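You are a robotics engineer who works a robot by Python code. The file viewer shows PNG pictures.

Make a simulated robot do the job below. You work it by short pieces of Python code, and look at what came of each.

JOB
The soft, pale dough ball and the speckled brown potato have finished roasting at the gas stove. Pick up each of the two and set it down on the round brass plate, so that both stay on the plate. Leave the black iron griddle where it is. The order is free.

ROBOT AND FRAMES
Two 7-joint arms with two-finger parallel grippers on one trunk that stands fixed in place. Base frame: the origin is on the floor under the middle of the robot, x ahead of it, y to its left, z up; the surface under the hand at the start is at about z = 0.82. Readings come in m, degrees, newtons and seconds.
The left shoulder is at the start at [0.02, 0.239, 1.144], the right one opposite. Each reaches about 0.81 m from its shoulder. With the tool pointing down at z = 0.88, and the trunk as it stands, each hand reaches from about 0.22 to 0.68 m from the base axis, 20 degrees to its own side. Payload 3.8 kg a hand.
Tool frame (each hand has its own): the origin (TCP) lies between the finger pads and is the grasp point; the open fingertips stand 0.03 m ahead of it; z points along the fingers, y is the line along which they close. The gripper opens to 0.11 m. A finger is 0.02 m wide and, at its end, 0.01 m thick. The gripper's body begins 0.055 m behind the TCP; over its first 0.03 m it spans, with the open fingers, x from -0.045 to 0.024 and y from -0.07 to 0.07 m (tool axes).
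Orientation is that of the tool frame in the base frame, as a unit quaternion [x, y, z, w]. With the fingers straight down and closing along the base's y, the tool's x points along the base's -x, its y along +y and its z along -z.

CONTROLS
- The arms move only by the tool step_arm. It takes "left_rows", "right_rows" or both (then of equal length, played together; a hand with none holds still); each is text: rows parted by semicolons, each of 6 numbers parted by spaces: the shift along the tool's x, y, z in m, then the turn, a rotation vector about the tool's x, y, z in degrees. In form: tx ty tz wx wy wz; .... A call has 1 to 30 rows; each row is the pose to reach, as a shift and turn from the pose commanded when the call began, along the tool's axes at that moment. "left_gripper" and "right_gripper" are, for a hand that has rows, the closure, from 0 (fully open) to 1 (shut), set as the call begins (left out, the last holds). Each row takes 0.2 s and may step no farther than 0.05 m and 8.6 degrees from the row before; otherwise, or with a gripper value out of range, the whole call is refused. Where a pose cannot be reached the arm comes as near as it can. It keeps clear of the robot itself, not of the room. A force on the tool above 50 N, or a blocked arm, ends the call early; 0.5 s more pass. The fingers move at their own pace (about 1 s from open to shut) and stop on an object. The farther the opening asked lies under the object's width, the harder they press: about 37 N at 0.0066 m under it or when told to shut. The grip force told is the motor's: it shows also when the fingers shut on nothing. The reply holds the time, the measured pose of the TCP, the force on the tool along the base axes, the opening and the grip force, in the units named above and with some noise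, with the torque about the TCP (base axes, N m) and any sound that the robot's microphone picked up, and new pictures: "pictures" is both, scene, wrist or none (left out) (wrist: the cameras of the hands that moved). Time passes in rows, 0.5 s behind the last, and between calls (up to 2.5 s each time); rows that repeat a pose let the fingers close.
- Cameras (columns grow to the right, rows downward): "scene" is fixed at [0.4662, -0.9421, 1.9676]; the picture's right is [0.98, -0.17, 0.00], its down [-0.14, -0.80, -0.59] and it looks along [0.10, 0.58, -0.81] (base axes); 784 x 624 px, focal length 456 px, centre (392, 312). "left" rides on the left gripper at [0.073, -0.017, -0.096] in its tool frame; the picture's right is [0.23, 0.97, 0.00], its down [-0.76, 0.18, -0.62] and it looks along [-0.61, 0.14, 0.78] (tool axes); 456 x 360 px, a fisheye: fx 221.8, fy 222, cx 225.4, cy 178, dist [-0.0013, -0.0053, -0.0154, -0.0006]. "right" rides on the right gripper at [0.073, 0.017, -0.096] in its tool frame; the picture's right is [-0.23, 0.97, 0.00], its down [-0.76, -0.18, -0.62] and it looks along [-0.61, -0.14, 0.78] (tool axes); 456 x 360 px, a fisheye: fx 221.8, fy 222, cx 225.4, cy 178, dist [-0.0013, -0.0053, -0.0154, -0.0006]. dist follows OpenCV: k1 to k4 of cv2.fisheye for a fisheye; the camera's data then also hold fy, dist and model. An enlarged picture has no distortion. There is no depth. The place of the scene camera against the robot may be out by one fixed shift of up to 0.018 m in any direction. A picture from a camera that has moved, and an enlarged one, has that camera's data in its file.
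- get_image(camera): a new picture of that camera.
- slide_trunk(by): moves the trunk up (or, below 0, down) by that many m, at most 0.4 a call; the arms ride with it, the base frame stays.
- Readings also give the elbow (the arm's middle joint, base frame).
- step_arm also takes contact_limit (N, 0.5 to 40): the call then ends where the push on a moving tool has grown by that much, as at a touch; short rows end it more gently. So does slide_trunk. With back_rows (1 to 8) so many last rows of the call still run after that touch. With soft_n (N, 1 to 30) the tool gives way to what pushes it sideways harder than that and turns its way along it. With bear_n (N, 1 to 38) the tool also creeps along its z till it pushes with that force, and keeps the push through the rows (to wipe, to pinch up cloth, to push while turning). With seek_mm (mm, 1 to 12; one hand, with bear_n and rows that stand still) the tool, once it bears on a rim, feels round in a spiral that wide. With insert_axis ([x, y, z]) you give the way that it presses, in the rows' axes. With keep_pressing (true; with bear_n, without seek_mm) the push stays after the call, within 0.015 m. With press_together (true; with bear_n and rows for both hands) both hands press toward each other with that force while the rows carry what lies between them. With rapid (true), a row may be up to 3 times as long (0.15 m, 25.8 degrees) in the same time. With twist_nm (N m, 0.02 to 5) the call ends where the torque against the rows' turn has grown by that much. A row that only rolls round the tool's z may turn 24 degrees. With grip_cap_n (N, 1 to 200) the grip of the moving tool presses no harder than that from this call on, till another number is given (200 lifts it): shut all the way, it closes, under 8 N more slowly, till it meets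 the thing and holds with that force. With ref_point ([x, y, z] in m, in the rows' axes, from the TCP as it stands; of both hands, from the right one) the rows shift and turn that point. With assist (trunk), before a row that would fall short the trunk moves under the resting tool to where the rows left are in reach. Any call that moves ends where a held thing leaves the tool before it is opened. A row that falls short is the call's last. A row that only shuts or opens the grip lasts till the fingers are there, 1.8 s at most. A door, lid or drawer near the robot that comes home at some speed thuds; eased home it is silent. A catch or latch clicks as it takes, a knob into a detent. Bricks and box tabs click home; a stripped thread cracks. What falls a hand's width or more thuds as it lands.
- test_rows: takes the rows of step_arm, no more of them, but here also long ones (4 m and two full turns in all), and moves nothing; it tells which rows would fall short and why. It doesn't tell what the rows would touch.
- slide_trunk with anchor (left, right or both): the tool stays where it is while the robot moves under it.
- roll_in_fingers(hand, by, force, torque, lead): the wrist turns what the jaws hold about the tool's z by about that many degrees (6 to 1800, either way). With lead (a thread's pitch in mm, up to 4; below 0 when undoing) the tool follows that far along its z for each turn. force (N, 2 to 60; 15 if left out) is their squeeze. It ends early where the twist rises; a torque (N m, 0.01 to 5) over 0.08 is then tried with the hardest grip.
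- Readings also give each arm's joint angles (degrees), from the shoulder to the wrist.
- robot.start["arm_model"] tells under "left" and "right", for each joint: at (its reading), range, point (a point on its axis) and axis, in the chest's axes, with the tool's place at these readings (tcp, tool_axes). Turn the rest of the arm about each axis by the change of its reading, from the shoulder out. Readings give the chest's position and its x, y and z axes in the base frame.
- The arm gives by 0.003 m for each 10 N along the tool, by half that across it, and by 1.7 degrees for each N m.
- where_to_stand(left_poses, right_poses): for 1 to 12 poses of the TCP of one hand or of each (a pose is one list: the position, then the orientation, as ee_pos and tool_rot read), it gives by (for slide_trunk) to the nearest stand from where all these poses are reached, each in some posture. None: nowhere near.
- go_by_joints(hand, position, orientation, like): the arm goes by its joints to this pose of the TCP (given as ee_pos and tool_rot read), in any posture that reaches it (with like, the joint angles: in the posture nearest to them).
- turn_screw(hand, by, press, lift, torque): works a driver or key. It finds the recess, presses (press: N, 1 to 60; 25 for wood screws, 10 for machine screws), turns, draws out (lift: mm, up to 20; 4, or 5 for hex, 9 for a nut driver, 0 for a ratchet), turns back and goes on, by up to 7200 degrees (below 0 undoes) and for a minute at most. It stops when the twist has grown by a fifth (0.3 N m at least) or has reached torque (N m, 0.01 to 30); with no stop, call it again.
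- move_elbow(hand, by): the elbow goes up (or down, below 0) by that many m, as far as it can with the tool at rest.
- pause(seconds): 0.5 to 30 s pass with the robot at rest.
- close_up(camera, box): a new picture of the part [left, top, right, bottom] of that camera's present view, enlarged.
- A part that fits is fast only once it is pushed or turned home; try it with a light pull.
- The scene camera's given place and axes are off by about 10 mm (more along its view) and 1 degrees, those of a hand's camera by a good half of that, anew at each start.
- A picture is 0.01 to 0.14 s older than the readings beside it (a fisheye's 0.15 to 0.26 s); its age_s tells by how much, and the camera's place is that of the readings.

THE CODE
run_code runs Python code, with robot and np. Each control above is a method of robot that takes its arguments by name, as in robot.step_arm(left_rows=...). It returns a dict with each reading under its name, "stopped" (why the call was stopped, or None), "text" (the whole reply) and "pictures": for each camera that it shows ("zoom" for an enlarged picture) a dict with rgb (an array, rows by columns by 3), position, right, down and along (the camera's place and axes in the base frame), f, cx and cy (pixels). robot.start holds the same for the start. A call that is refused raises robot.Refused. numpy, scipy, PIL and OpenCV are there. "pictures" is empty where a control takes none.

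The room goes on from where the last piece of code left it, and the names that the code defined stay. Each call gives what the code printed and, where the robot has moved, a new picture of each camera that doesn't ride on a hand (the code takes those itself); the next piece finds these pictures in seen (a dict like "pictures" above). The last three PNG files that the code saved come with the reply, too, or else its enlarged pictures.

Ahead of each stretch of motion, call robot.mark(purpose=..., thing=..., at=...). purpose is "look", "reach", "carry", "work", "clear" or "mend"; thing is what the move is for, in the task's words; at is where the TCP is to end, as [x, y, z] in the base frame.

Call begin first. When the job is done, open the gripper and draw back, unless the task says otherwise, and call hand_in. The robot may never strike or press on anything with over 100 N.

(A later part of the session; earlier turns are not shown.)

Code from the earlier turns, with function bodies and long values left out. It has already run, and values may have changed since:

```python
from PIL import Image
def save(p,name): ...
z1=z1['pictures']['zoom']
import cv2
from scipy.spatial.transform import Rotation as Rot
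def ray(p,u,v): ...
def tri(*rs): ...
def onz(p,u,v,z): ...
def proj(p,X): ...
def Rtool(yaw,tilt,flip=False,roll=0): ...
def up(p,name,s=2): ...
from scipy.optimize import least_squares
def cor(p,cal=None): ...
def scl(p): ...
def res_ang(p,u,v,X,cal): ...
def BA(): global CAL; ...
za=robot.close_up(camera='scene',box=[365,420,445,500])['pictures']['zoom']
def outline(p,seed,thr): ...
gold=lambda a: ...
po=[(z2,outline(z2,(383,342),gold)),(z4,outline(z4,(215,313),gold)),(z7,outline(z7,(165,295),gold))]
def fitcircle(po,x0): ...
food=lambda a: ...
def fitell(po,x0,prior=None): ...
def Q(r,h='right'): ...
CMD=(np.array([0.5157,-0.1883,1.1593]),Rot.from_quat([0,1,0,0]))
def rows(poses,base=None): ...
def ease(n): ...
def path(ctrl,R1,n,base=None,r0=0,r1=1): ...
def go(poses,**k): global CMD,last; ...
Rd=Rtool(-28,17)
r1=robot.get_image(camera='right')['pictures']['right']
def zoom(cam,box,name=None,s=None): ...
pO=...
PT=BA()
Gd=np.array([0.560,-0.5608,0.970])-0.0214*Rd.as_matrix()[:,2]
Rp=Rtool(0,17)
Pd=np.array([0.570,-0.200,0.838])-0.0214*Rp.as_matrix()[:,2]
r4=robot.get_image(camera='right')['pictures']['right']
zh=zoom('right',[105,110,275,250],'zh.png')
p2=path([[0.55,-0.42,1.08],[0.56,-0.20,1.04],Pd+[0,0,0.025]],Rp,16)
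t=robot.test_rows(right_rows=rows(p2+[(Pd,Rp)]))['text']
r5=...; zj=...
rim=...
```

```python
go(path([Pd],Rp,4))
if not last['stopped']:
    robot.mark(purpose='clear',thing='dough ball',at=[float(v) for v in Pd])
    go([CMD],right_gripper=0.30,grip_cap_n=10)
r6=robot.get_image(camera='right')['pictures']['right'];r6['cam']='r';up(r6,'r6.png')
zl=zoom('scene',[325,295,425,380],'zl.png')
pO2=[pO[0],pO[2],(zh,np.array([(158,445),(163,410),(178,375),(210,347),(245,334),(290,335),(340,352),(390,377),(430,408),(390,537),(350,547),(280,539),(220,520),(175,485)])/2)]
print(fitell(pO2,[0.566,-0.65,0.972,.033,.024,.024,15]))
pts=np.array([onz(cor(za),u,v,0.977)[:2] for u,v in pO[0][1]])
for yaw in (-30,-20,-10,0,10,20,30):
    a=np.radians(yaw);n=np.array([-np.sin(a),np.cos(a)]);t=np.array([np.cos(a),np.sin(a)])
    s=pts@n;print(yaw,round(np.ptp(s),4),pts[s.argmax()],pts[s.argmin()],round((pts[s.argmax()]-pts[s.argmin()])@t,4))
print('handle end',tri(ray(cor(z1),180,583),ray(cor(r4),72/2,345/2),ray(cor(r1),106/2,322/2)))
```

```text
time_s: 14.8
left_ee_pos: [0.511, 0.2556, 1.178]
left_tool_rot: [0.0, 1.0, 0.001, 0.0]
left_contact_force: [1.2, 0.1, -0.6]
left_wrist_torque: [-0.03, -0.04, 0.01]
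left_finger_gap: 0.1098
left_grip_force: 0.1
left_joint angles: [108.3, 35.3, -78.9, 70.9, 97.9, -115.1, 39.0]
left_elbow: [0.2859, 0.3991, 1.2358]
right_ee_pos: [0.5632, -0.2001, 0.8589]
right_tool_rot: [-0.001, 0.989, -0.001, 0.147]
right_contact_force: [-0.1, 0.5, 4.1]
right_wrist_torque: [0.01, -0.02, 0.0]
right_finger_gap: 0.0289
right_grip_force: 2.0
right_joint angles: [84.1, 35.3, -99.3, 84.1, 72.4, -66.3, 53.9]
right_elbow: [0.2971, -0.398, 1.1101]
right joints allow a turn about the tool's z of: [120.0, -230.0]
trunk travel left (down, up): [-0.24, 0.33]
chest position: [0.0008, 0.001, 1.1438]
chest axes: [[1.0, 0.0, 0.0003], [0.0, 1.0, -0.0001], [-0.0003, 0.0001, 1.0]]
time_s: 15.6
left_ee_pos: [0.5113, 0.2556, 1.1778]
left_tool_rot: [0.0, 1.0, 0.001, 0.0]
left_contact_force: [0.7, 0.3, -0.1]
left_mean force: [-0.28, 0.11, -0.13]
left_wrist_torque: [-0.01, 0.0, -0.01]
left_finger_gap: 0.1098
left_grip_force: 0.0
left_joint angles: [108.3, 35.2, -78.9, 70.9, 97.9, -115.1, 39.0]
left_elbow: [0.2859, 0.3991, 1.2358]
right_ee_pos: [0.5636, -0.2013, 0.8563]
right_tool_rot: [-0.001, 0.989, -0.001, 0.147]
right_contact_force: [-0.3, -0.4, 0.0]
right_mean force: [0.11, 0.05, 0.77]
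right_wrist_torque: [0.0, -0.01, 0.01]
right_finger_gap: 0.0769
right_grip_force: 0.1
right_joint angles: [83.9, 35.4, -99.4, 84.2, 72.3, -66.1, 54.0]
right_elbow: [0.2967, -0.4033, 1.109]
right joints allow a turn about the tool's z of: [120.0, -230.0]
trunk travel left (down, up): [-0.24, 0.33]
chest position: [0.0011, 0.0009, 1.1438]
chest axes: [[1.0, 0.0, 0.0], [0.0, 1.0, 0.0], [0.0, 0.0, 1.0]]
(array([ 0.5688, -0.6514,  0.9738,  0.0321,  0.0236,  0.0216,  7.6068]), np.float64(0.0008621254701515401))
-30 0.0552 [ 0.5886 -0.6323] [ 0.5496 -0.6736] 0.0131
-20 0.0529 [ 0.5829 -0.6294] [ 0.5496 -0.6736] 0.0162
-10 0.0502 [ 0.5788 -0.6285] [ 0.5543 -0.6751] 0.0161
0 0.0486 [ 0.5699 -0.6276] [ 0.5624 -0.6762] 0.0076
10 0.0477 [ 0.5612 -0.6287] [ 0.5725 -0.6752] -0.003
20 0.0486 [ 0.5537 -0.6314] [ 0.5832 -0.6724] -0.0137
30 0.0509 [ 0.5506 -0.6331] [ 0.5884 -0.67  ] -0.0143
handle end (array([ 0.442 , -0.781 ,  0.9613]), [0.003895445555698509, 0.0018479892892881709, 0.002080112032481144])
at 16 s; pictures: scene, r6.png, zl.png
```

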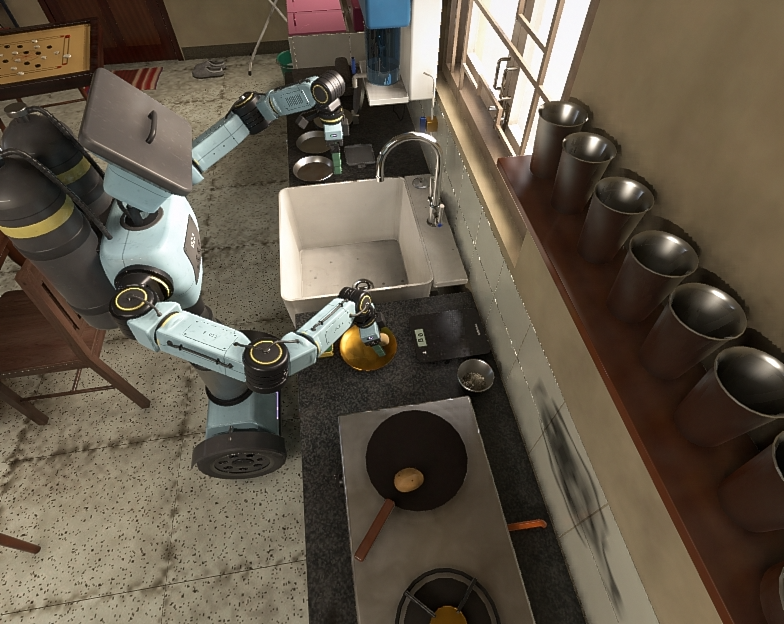

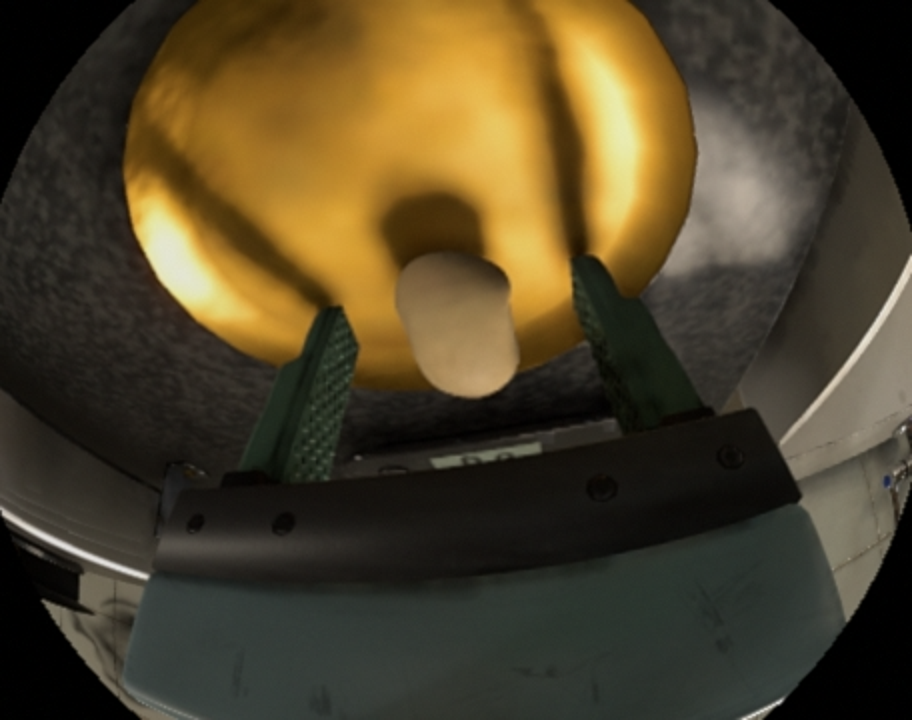

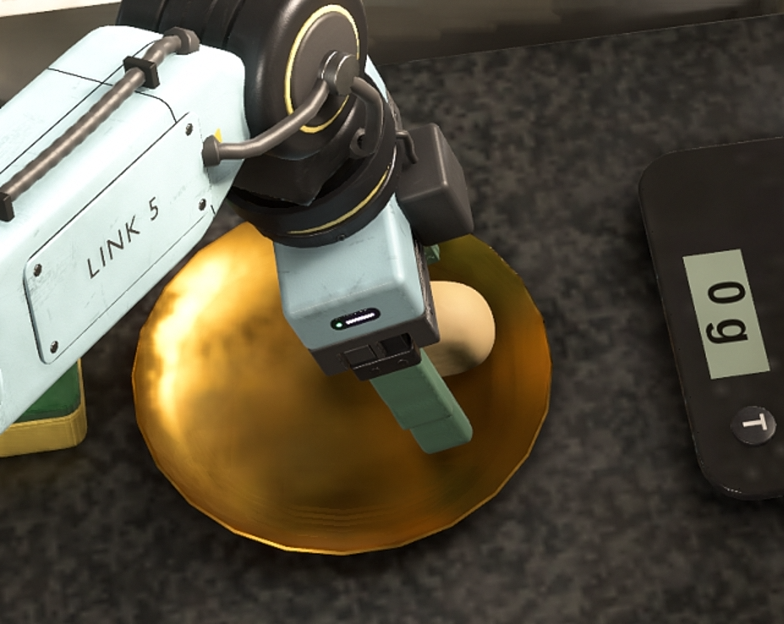

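```python
Cp=np.array([0.5675,-0.6516,0.977])
for yaw,t,ro in [(2,38,3),(4,38,4),(4,40,3),(2,40,3),(0,38,3),(4,36,3)]:
    R=Rtool(yaw,t,roll=ro);G=Cp-0.018*R.as_matrix()[:,2];pre=G-0.07*R.as_matrix()[:,2]
    low=min((G+R.apply([sx*0.01,sy*0.048,0.03]))[2] for sx in(-1,1) for sy in (-1,1))
    w=G-0.19*R.as_matrix()[:,2]
    p3=path([[0.535,-0.20,1.05],[0.49,-0.45,1.10],[0.49,-0.63,1.09],pre],R,18)
    print(yaw,t,ro,G,pre,round(low,4),round(np.linalg.norm(w-[0.02,-0.239,1.144]),3),robot.test_rows(right_rows=rows(p3+[(G,R),(G+[-0.005,0.01,0.04],R)]))['text'])
print(np.array([p for p,_ in p3]))
```

```text
2 38 3 [ 0.5564 -0.651   0.9912] [ 0.5133 -0.6489  1.0462] 0.9594 0.584 every row is in reach
4 38 4 [ 0.5564 -0.6511  0.9911] [ 0.5132 -0.6492  1.0462] 0.9588 0.584 every row is in reach
4 40 3 [ 0.5559 -0.6515  0.9908] [ 0.5108 -0.6509  1.0443] 0.9595 0.583 every row is in reach
2 40 3 [ 0.5559 -0.6511  0.9908] [ 0.5109 -0.649   1.0443] 0.9595 0.58 every row is in reach
0 38 3 [ 0.5564 -0.6507  0.9912] [ 0.5134 -0.647   1.0462] 0.9594 0.581 every row is in reach
4 36 3 [ 0.5569 -0.6514  0.9915] [ 0.5157 -0.6506  1.0481] 0.9594 0.591 every row is in reach
[[ 0.5618 -0.2004  0.8709]
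 [ 0.5588 -0.2026  0.8892]
 [ 0.5544 -0.2083  0.9124]
 [ 0.5488 -0.2197  0.9392]
 [ 0.5422 -0.2384  0.9671]
 [ 0.5348 -0.2647  0.9938]
 [ 0.5274 -0.2976  1.0175]
 [ 0.5203 -0.3356  1.0372]
 [ 0.5139 -0.3767  1.0528]
 [ 0.5086 -0.4192  1.0645]
 [ 0.5044 -0.4617  1.0723]
 [ 0.5016 -0.5026  1.0767]
 [ 0.5003 -0.5408  1.0779]
 [ 0.5005 -0.5751  1.0762]
 [ 0.5022 -0.6043  1.072 ]
 [ 0.5056 -0.6275  1.0653]
 [ 0.5105 -0.6432  1.0567]
 [ 0.5157 -0.6506  1.0481]]
at 16 s; pictures: scene
```

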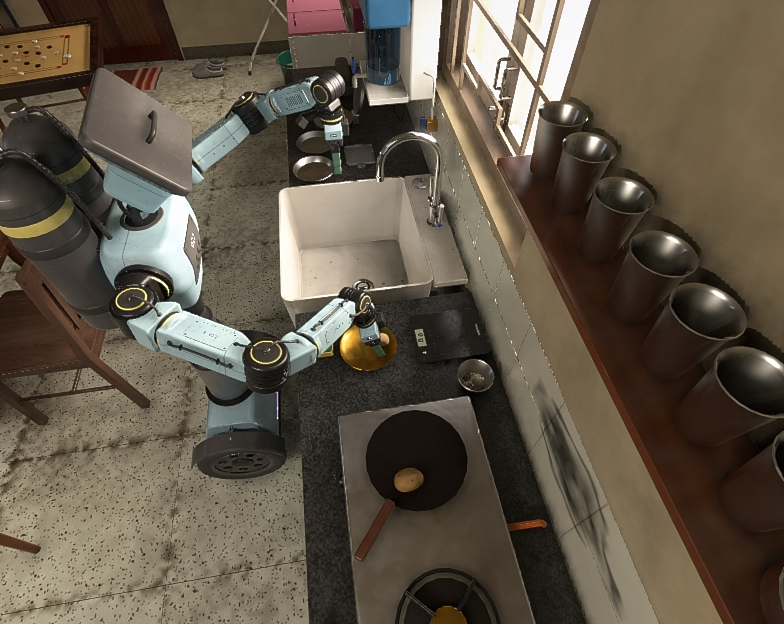

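```python
Rg=Rtool(4,38,roll=3);G=Cp-0.018*Rg.as_matrix()[:,2];pre=G-0.07*Rg.as_matrix()[:,2]
robot.mark(purpose='reach',thing='potato',at=[float(v) for v in G])
go(path([[0.535,-0.20,1.05],[0.49,-0.45,1.10],[0.49,-0.63,1.09],pre],Rg,18),right_gripper=0.33)
r7=robot.get_image(camera='right')['pictures']['right'];r7['cam']='r';up(r7,'r7.png')
zm=zoom('right',[155,55,305,205],'zm.png')
zn=zoom('scene',[345,420,445,520],'zn.png')
print(2*proj(cor(zm),Cp),[2*proj(cor(zm),PT[k]) for k in ('eB','eF','eG')])
```

```text
time_s: 19.6
left_ee_pos: [0.5113, 0.2556, 1.1778]
left_tool_rot: [0.0, 1.0, 0.001, 0.0]
left_contact_force: [0.3, -0.5, -0.1]
left_wrist_torque: [-0.01, 0.02, 0.0]
left_finger_gap: 0.1098
left_grip_force: 0.1
left_joint angles: [108.4, 35.2, -78.9, 70.8, 97.9, -115.2, 38.9]
left_elbow: [0.2833, 0.4, 1.2405]
right_ee_pos: [0.5128, -0.653, 1.047]
right_tool_rot: [-0.026, 0.945, -0.013, 0.325]
right_contact_force: [-0.4, 0.5, 0.1]
right_wrist_torque: [0.01, -0.02, 0.0]
right_finger_gap: 0.0738
right_grip_force: 0.1
right_joint angles: [98.8, 77.3, -91.0, 62.6, 98.1, -60.8, -19.9]
right_elbow: [0.1177, -0.5479, 1.1585]
right joints allow a turn about the tool's z of: [190.0, -150.0]
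trunk travel left (down, up): [-0.24, 0.33]
chest position: [0.0008, 0.0003, 1.1433]
chest axes: [[1.0, 0.0, 0.0], [0.0, 1.0, 0.0], [0.0, 0.0, 1.0]]
[452.7283 446.0675] [array([558.7715, 453.7877]), array([438.695 , 377.5043]), array([533.3973, 316.0826])]
at 20 s; pictures: scene, r7.png, zm.png, zn.png
```

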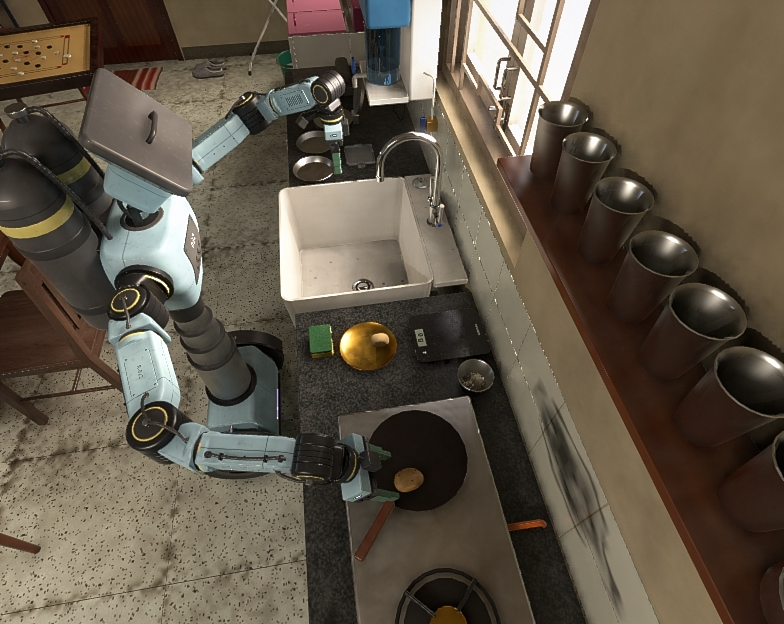

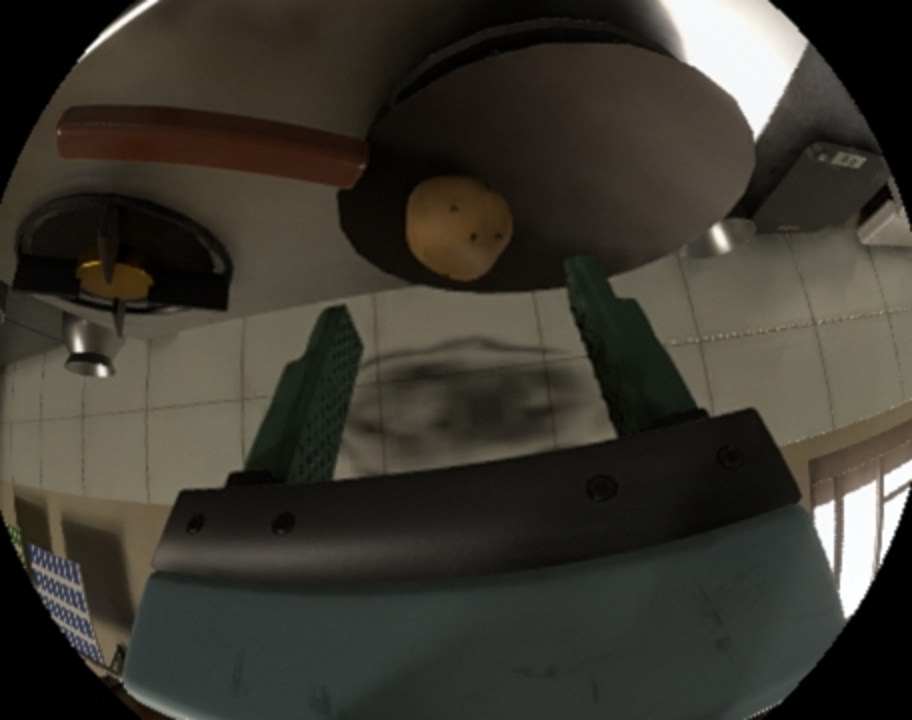

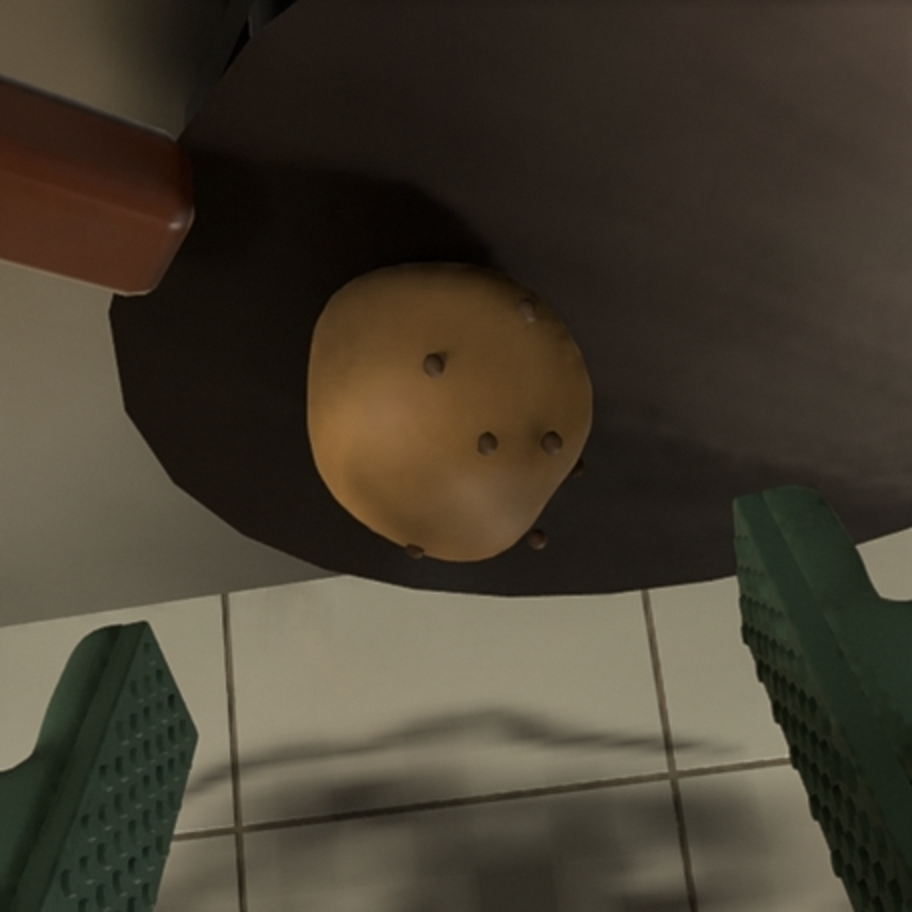

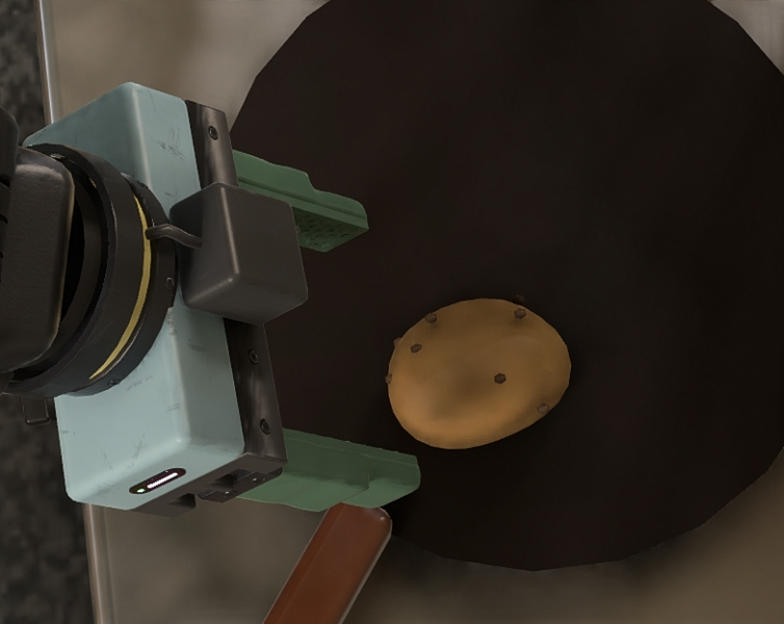

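```python
G=np.array([0.5675,-0.6512,0.976])-0.018*Rg.as_matrix()[:,2]
robot.mark(purpose='reach',thing='potato',at=[float(v) for v in G])
go(path([G],Rg,6))
r8=robot.get_image(camera='right')['pictures']['right'];r8['cam']='r';up(r8,'r8.png')
if not last['stopped'] and np.linalg.norm(last['right_contact_force'])<3 and np.linalg.norm(Q(last)[0]-G)<0.005:
    go([CMD],right_gripper=0.70,grip_cap_n=10)
    r9=robot.get_image(camera='right')['pictures']['right'];r9['cam']='r';up(r9,'r9.png')
zo=zoom('scene',[345,420,445,520],'zo.png')
```

```text
time_s: 21.3
left_ee_pos: [0.5113, 0.2556, 1.1778]
left_tool_rot: [0.0, 1.0, 0.001, 0.0]
left_contact_force: [-0.1, -0.1, 1.3]
left_wrist_torque: [0.01, 0.0, 0.01]
left_finger_gap: 0.1098
left_grip_force: 0.1
left_joint angles: [108.4, 35.2, -78.9, 70.8, 97.9, -115.2, 38.9]
left_elbow: [0.2833, 0.4, 1.2405]
right_ee_pos: [0.5572, -0.6513, 0.9899]
right_tool_rot: [-0.025, 0.945, -0.015, 0.325]
right_contact_force: [-0.8, 0.8, 0.6]
right_wrist_torque: [0.01, -0.04, 0.0]
right_finger_gap: 0.0738
right_grip_force: 0.1
right_joint angles: [89.7, 68.1, -90.4, 49.5, 103.8, -53.5, -26.1]
right_elbow: [0.1696, -0.5301, 1.1422]
right joints allow a turn about the tool's z of: [200.0, -140.0]
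trunk travel left (down, up): [-0.24, 0.33]
chest position: [0.0008, 0.0003, 1.1433]
chest axes: [[1.0, 0.0, 0.0], [0.0, 1.0, 0.0], [0.0, 0.0, 1.0]]
time_s: 23.2
left_ee_pos: [0.5113, 0.2555, 1.1778]
left_tool_rot: [0.0, 1.0, 0.001, 0.0]
left_contact_force: [0.6, -0.5, -0.6]
left_mean force: [0.11, -0.04, 0.18]
left_wrist_torque: [-0.01, 0.03, 0.0]
left_finger_gap: 0.1098
left_grip_force: 0.0
left_joint angles: [108.4, 35.2, -78.9, 70.8, 97.9, -115.2, 38.9]
left_elbow: [0.2833, 0.4, 1.2405]
right_ee_pos: [0.5572, -0.6513, 0.9898]
right_tool_rot: [-0.025, 0.945, -0.015, 0.325]
right_contact_force: [-0.6, 0.0, 0.8]
right_mean force: [0.12, 0.09, 0.03]
right_wrist_torque: [0.04, -0.01, 0.02]
right_finger_gap: 0.049
right_grip_force: 6.8
right_joint angles: [89.7, 68.1, -90.4, 49.5, 103.8, -53.6, -26.2]
right_elbow: [0.1696, -0.5301, 1.1422]
right joints allow a turn about the tool's z of: [200.0, -140.0]
trunk travel left (down, up): [-0.24, 0.33]
chest position: [0.0008, 0.0003, 1.1433]
chest axes: [[1.0, 0.0, 0.0], [0.0, 1.0, 0.0], [0.0, 0.0, 1.0]]
at 23 s; pictures: scene, r8.png, r9.png, zo.png
```

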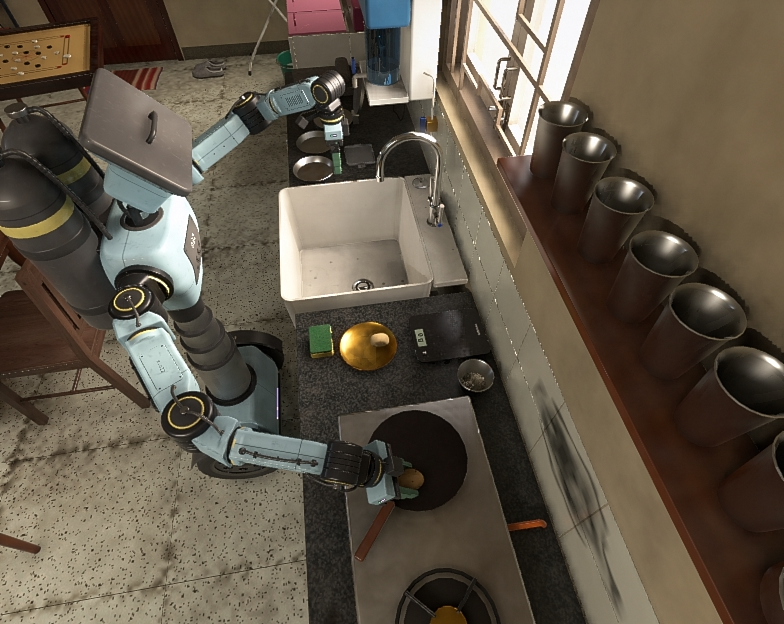

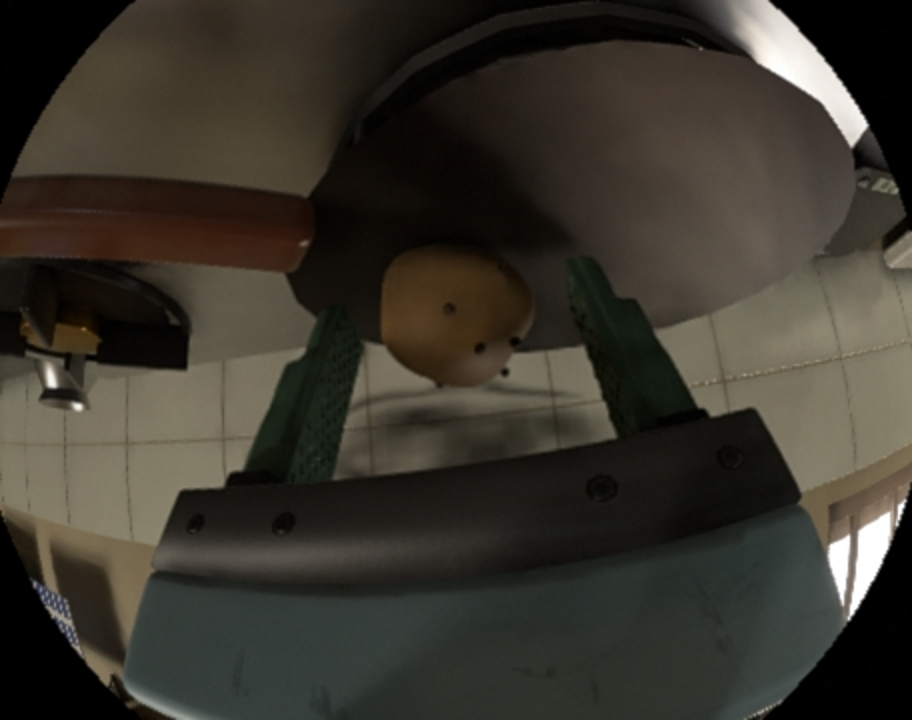

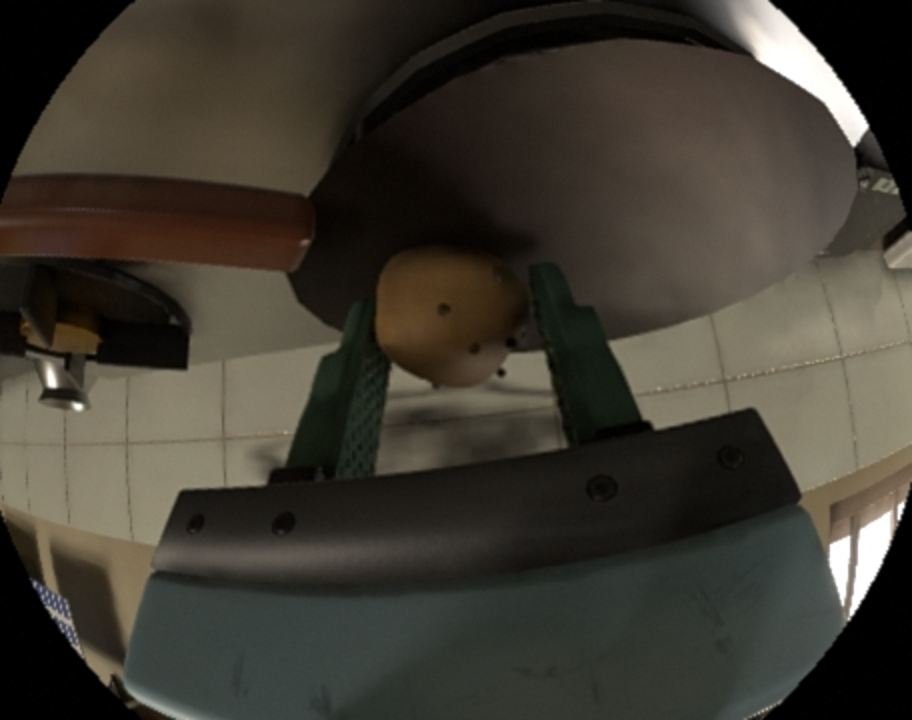

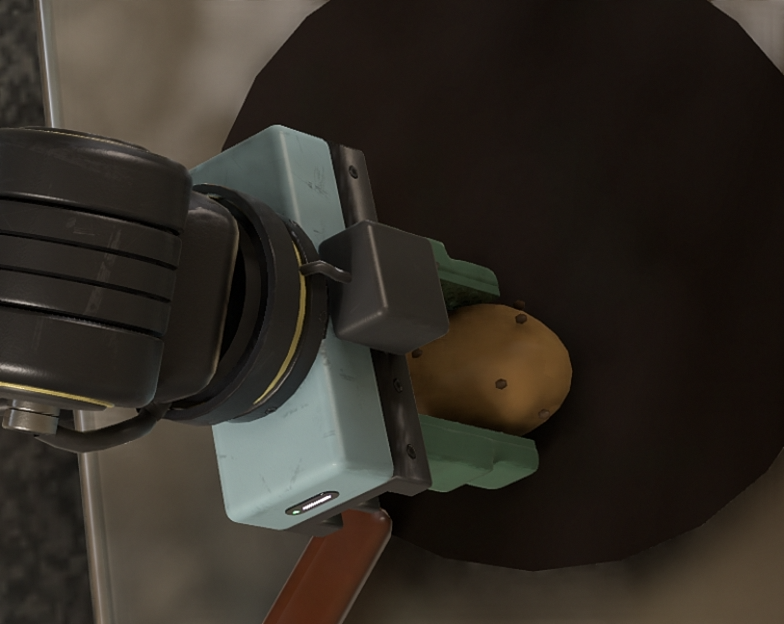

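```python
Rq=Rtool(25,38,roll=3)
Cq=np.array([0.505,-0.232,0.976-0.955+0.821]);Pq=Cq-0.018*Rq.as_matrix()[:,2]
robot.mark(purpose='carry',thing='potato',at=[float(v) for v in Pq])
go(path([G+[-0.003,0,0.035],G+[-0.012,0.025,0.05]],Rg,5))
r10=robot.get_image(camera='right')['pictures']['right'];r10['cam']='r';up(r10,'r10.png')
zp=zoom('scene',[300,305,410,385])
im=zp['rgb'].copy()
Rz=Rot.from_euler('z',29,degrees=True)
for a in np.linspace(0,2*np.pi,40):
    u=proj(cor(zp),Cq+Rz.apply([0.033*np.cos(a),0.024*np.sin(a),0]));cv2.circle(im,(int(u[0]),int(u[1])),2,(255,0,0),-1)
for sy in(-1,1):
  for sx in (-1,1):
    for y in (0.034,0.044):
      u=proj(cor(zp),Pq+Rq.apply([sx*0.01,sy*y,0.03]));cv2.circle(im,(int(u[0]),int(u[1])),3,(0,0,255),-1)
Image.fromarray(im).save('zp.png');print(Pq,'camera',Pq+Rq.apply([0.073,0.017,-0.096]))
```

```text
time_s: 24.5
left_ee_pos: [0.5113, 0.2555, 1.1778]
left_tool_rot: [0.0, 1.0, 0.001, 0.0]
left_contact_force: [-0.5, -0.3, -0.5]
left_wrist_torque: [0.0, -0.01, -0.01]
left_finger_gap: 0.1098
left_grip_force: 0.0
left_joint angles: [108.4, 35.2, -78.9, 70.8, 97.9, -115.2, 38.9]
left_elbow: [0.2833, 0.4, 1.2405]
right_ee_pos: [0.5468, -0.6267, 1.0401]
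right_tool_rot: [-0.025, 0.945, -0.015, 0.325]
right_contact_force: [-0.2, -0.3, -0.7]
right_wrist_torque: [-0.04, 0.02, 0.04]
right_finger_gap: 0.0489
right_grip_force: 7.5
right_joint angles: [96.1, 72.2, -89.6, 60.8, 96.1, -59.0, -16.2]
right_elbow: [0.1456, -0.5383, 1.1568]
right joints allow a turn about the tool's z of: [190.0, -150.0]
trunk travel left (down, up): [-0.24, 0.33]
chest position: [0.0008, 0.0002, 1.1433]
chest axes: [[1.0, 0.0, 0.0], [0.0, 1.0, 0.0001], [0.0, -0.0001, 1.0]]
[ 0.4946 -0.2358  0.8562] camera [ 0.3801 -0.2649  0.8861]
at 25 s; pictures: scene, r10.png, zp.png
```

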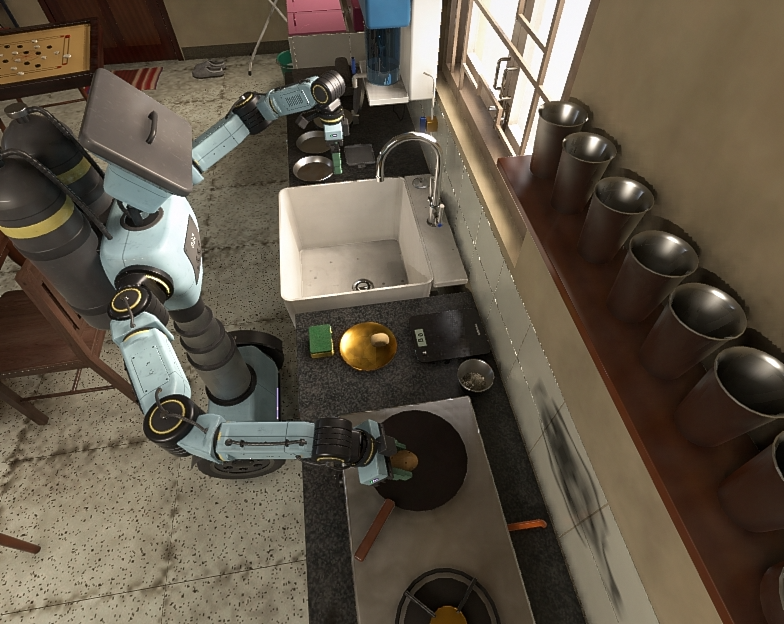

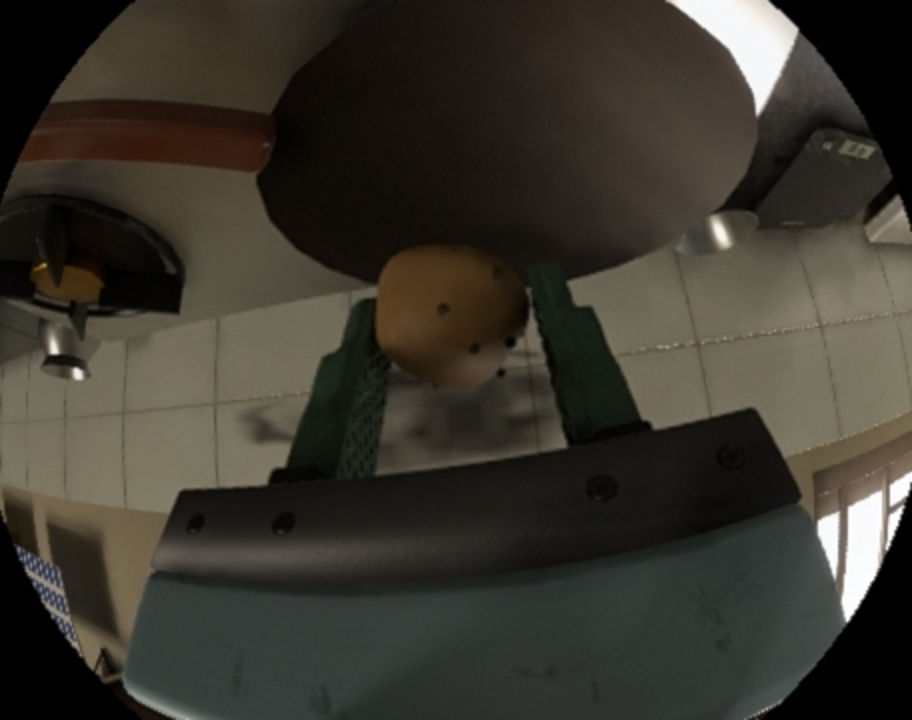

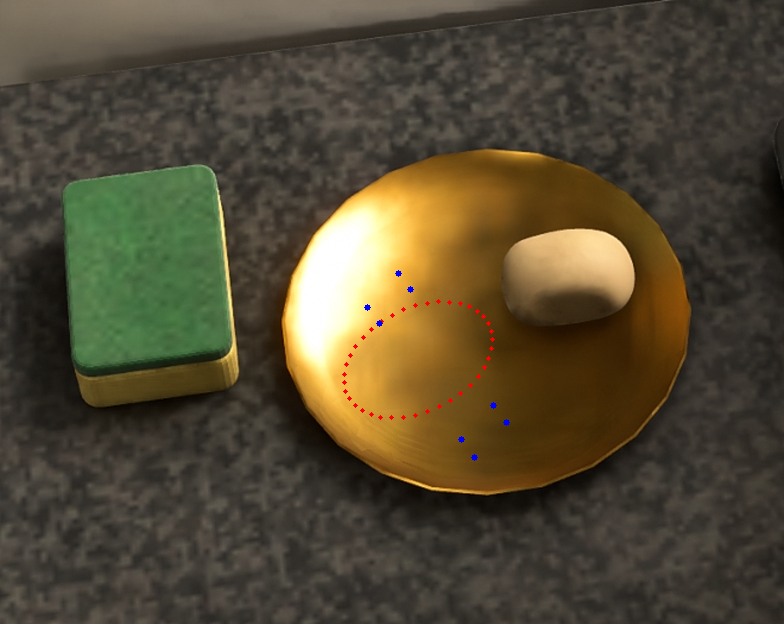

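```python
Cq=np.array([0.506,-0.229,0.842]);Pq=Cq-0.018*Rq.as_matrix()[:,2]
robot.mark(purpose='carry',thing='potato',at=[float(v) for v in Pq])
p4=path([[0.51,-0.47,1.09],[0.495,-0.235,1.05],Pq+[0,0,0.014]],Rq,18)
t=robot.test_rows(right_rows=rows(p4+[(Pq,Rq)]))['text'];print(t)
if 'every row' in t:
    go(p4)
    r11=robot.get_image(camera='right')['pictures']['right'];r11['cam']='r';up(r11,'r11.png')
    if not last['stopped'] and last['right_finger_gap']>0.044 and last['right_contact_force'][2]<2:
        go(path([Pq-[0,0,0.003]],Rq,7),contact_limit=2.5)
        r12=robot.get_image(camera='right')['pictures']['right'];r12['cam']='r';up(r12,'r12.png')
    zq=zoom('scene',[290,295,410,395],'zq.png')
```

```text
every row is in reach
time_s: 28.6
left_ee_pos: [0.5114, 0.2556, 1.1778]
left_tool_rot: [-0.001, 1.0, 0.001, 0.0]
left_contact_force: [0.5, 0.7, -0.1]
left_wrist_torque: [0.01, 0.0, 0.02]
left_finger_gap: 0.1098
left_grip_force: 0.0
left_joint angles: [108.3, 35.2, -78.9, 70.9, 97.9, -115.2, 39.0]
left_elbow: [0.2855, 0.4005, 1.2357]
right_ee_pos: [0.4972, -0.2339, 0.8696]
right_tool_rot: [-0.197, 0.925, 0.044, 0.323]
right_contact_force: [-0.1, -0.8, -0.2]
right_wrist_torque: [0.03, 0.01, 0.01]
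right_finger_gap: 0.0489
right_grip_force: 7.2
right_joint angles: [81.2, 58.4, -102.3, 113.6, 46.3, -46.4, 49.6]
right_elbow: [0.2119, -0.4975, 1.1085]
right joints allow a turn about the tool's z of: [210.0, -250.0]
trunk travel left (down, up): [-0.24, 0.33]
chest position: [-0.0005, 0.0002, 1.145]
chest axes: [[1.0, 0.0, -0.0001], [0.0, 1.0, 0.0], [0.0001, 0.0, 1.0]]
time_s: 30.3
left_ee_pos: [0.5113, 0.2556, 1.1778]
left_tool_rot: [0.0, 1.0, 0.001, 0.0]
left_contact_force: [-0.7, 0.3, 0.0]
left_wrist_torque: [0.0, -0.01, -0.01]
left_finger_gap: 0.1098
left_grip_force: 0.2
left_joint angles: [108.3, 35.2, -78.9, 70.9, 97.9, -115.2, 39.0]
left_elbow: [0.2855, 0.4005, 1.2357]
right_ee_pos: [0.4959, -0.2335, 0.8588]
right_tool_rot: [-0.197, 0.924, 0.045, 0.323]
right_contact_force: [-0.6, -0.2, 0.0]
right_wrist_torque: [0.0, -0.01, 0.03]
right_finger_gap: 0.0489
right_grip_force: 7.3
right_joint angles: [79.6, 58.0, -102.3, 113.0, 44.5, -45.8, 50.5]
right_elbow: [0.2128, -0.4958, 1.1025]
right joints allow a turn about the tool's z of: [210.0, -250.0]
trunk travel left (down, up): [-0.241, 0.329]
chest position: [-0.0007, 0.0002, 1.145]
chest axes: [[1.0, 0.0, 0.0001], [0.0, 1.0, 0.0], [-0.0001, 0.0, 1.0]]
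stopped in row 6 (right hand): the force on the tool changed by as much as was asked; the commanded pose now lies on the row's line, as far along as the tool got
at 30 s; pictures: scene, r11.png, r12.png, zq.png
```

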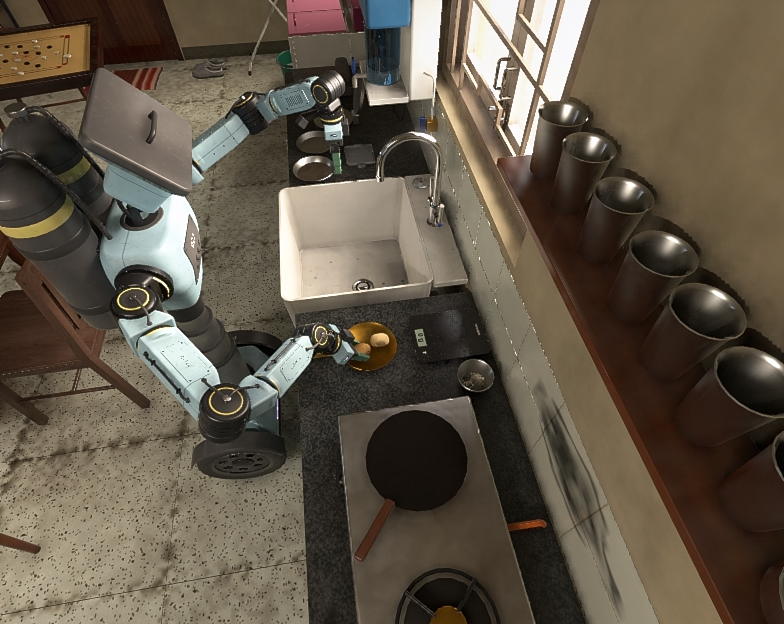

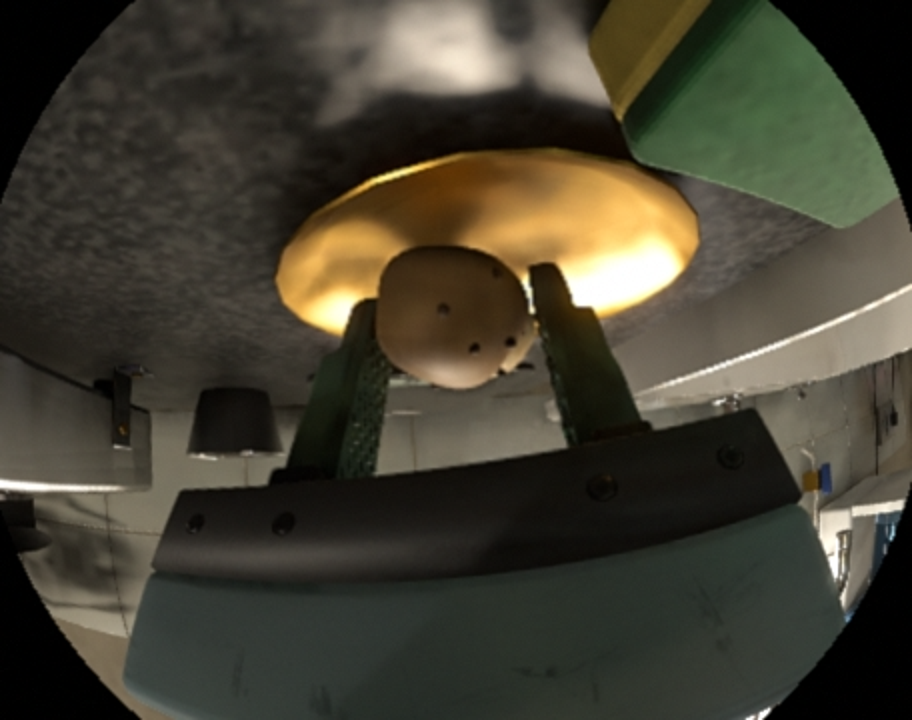

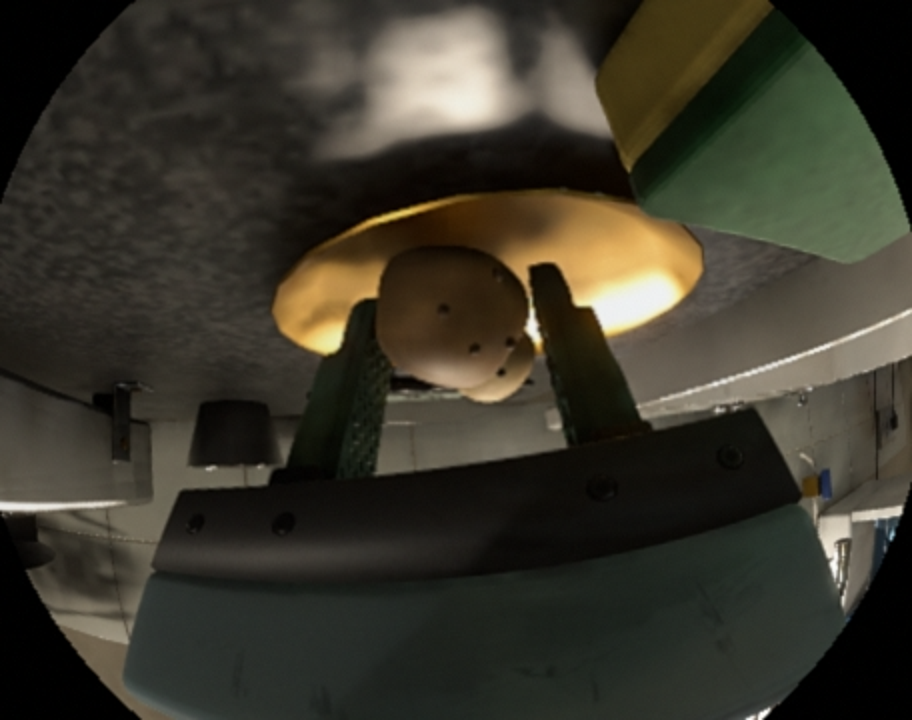

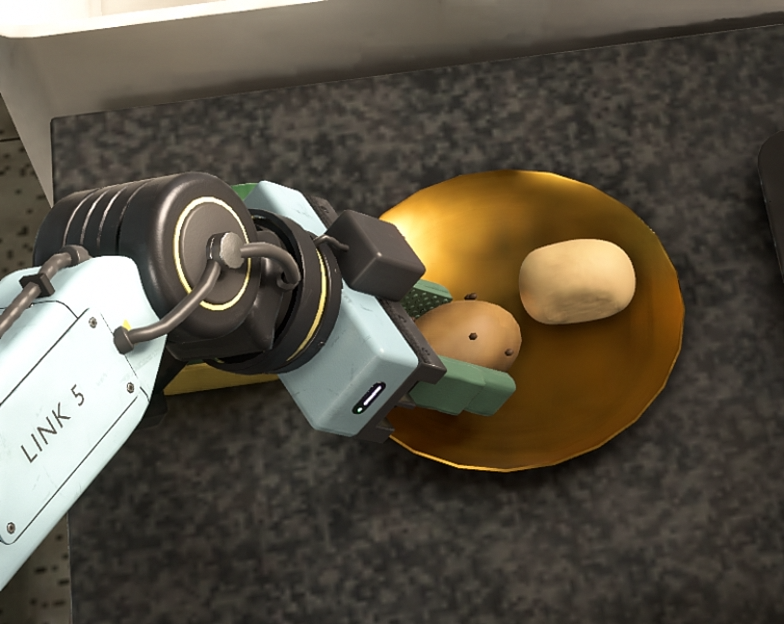

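```python
P,R=Q(last)
End=P-0.08*R.as_matrix()[:,2]+[0,0,0.09]
robot.mark(purpose='clear',thing='potato',at=[float(v) for v in End])
go([CMD],right_gripper=0.36)
r13=robot.get_image(camera='right')['pictures']['right'];r13['cam']='r';up(r13,'r13.png')
zr=zoom('scene',[290,295,410,395],'zr.png')
```

```text
time_s: 30.8
left_ee_pos: [0.5113, 0.2556, 1.1778]
left_tool_rot: [0.0, 1.0, 0.001, 0.0]
left_contact_force: [-0.2, -0.7, 0.0]
left_mean force: [0.0, 0.08, 0.01]
left_wrist_torque: [0.0, 0.01, 0.0]
left_finger_gap: 0.1098
left_grip_force: 0.0
left_joint angles: [108.3, 35.2, -78.9, 70.9, 97.9, -115.2, 39.0]
left_elbow: [0.2855, 0.4005, 1.2357]
right_ee_pos: [0.4959, -0.2335, 0.8588]
right_tool_rot: [-0.197, 0.924, 0.045, 0.323]
right_contact_force: [-0.6, 0.5, -0.4]
right_mean force: [0.3, 0.09, 0.28]
right_wrist_torque: [-0.03, 0.01, -0.01]
right_finger_gap: 0.0709
right_grip_force: 0.1
right_joint angles: [79.6, 58.0, -102.3, 113.0, 44.5, -45.8, 50.5]
right_elbow: [0.2128, -0.4958, 1.1025]
right joints allow a turn about the tool's z of: [210.0, -250.0]
trunk travel left (down, up): [-0.241, 0.329]
chest position: [-0.0006, 0.0002, 1.145]
chest axes: [[1.0, 0.0, 0.0], [0.0, 1.0, 0.0], [0.0, 0.0, 1.0]]
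at 31 s; pictures: scene, r13.png, zr.png
```

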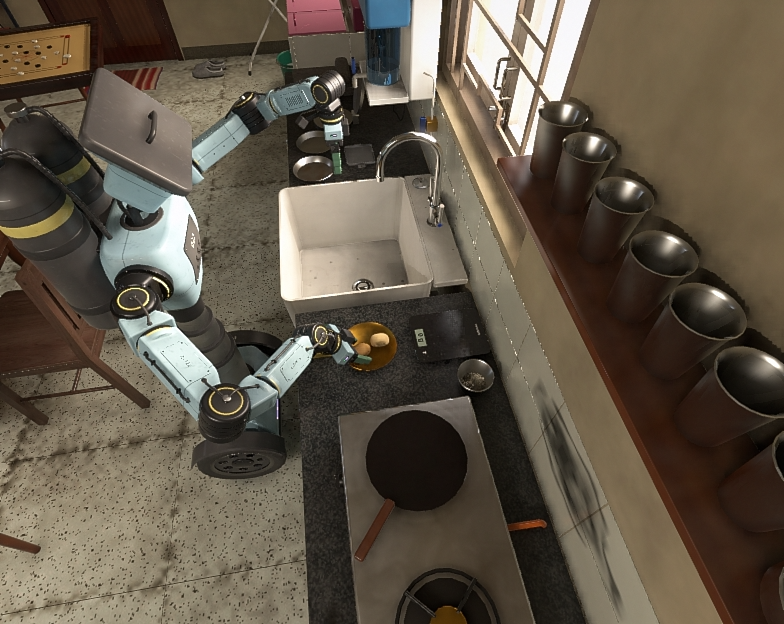

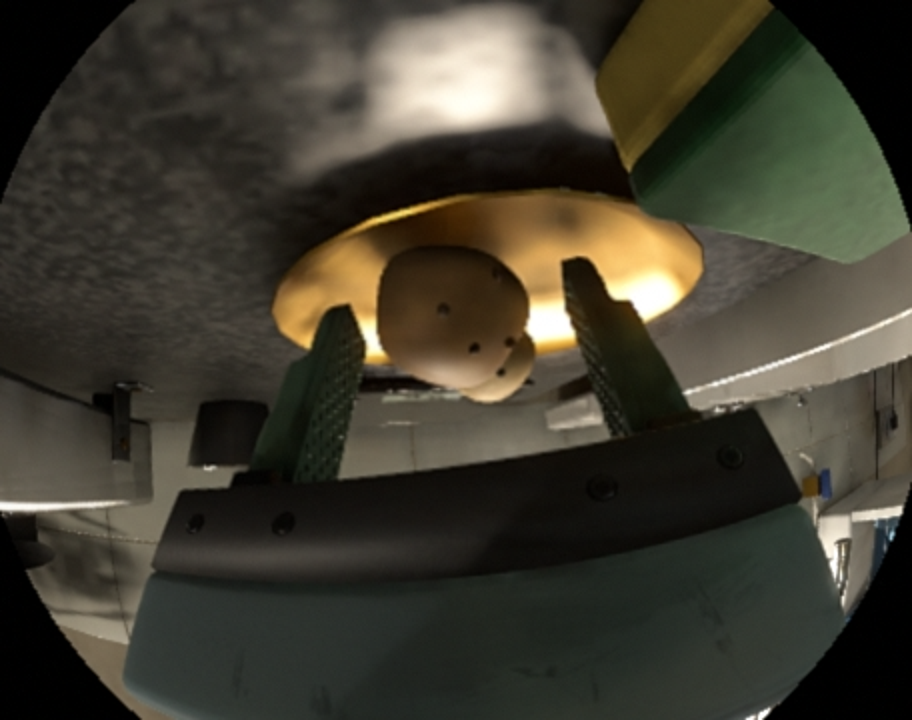

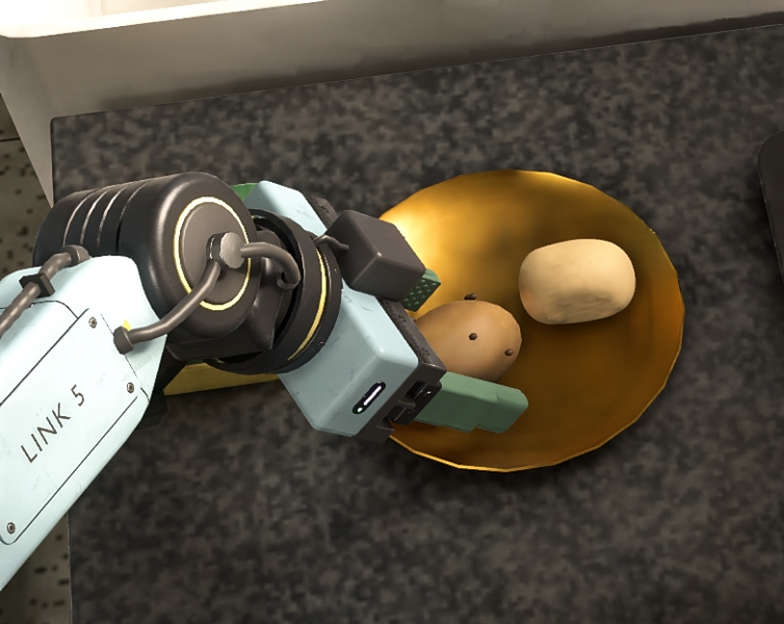

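```python
go(path([P-0.04*R.as_matrix()[:,2]+[0,0,0.02],End],CMD[1],7),right_gripper=0.22)
r14=robot.get_image(camera='right')['pictures']['right'];r14['cam']='r';up(r14,'r14.png')
zs=zoom('scene',[290,280,450,400],'zs.png')
zt=zoom('scene',[340,390,500,570],'zt.png')
```

```text
time_s: 32.6
left_ee_pos: [0.5112, 0.2555, 1.1778]
left_tool_rot: [0.0, 1.0, 0.001, 0.0]
left_contact_force: [-0.2, 0.1, 0.4]
left_wrist_torque: [-0.02, 0.0, 0.01]
left_finger_gap: 0.1098
left_grip_force: 0.1
left_joint angles: [108.3, 35.2, -78.8, 70.9, 97.9, -115.2, 39.0]
left_elbow: [0.2859, 0.4009, 1.2389]
right_ee_pos: [0.4478, -0.2531, 1.0121]
right_tool_rot: [-0.198, 0.925, 0.045, 0.323]
right_contact_force: [-0.5, -0.7, 0.4]
right_wrist_torque: [0.05, -0.01, -0.02]
right_finger_gap: 0.0859
right_grip_force: 0.2
right_joint angles: [97.5, 69.9, -94.9, 128.4, 67.5, -61.2, 41.1]
right_elbow: [0.1583, -0.5293, 1.1596]
right joints allow a turn about the tool's z of: [130.0, -220.0]
trunk travel left (down, up): [-0.241, 0.329]
chest position: [-0.0007, 0.0002, 1.1449]
chest axes: [[1.0, 0.0, 0.0001], [0.0, 1.0, 0.0], [-0.0001, 0.0, 1.0]]
at 33 s; pictures: scene, r14.png, zs.png, zt.png
```

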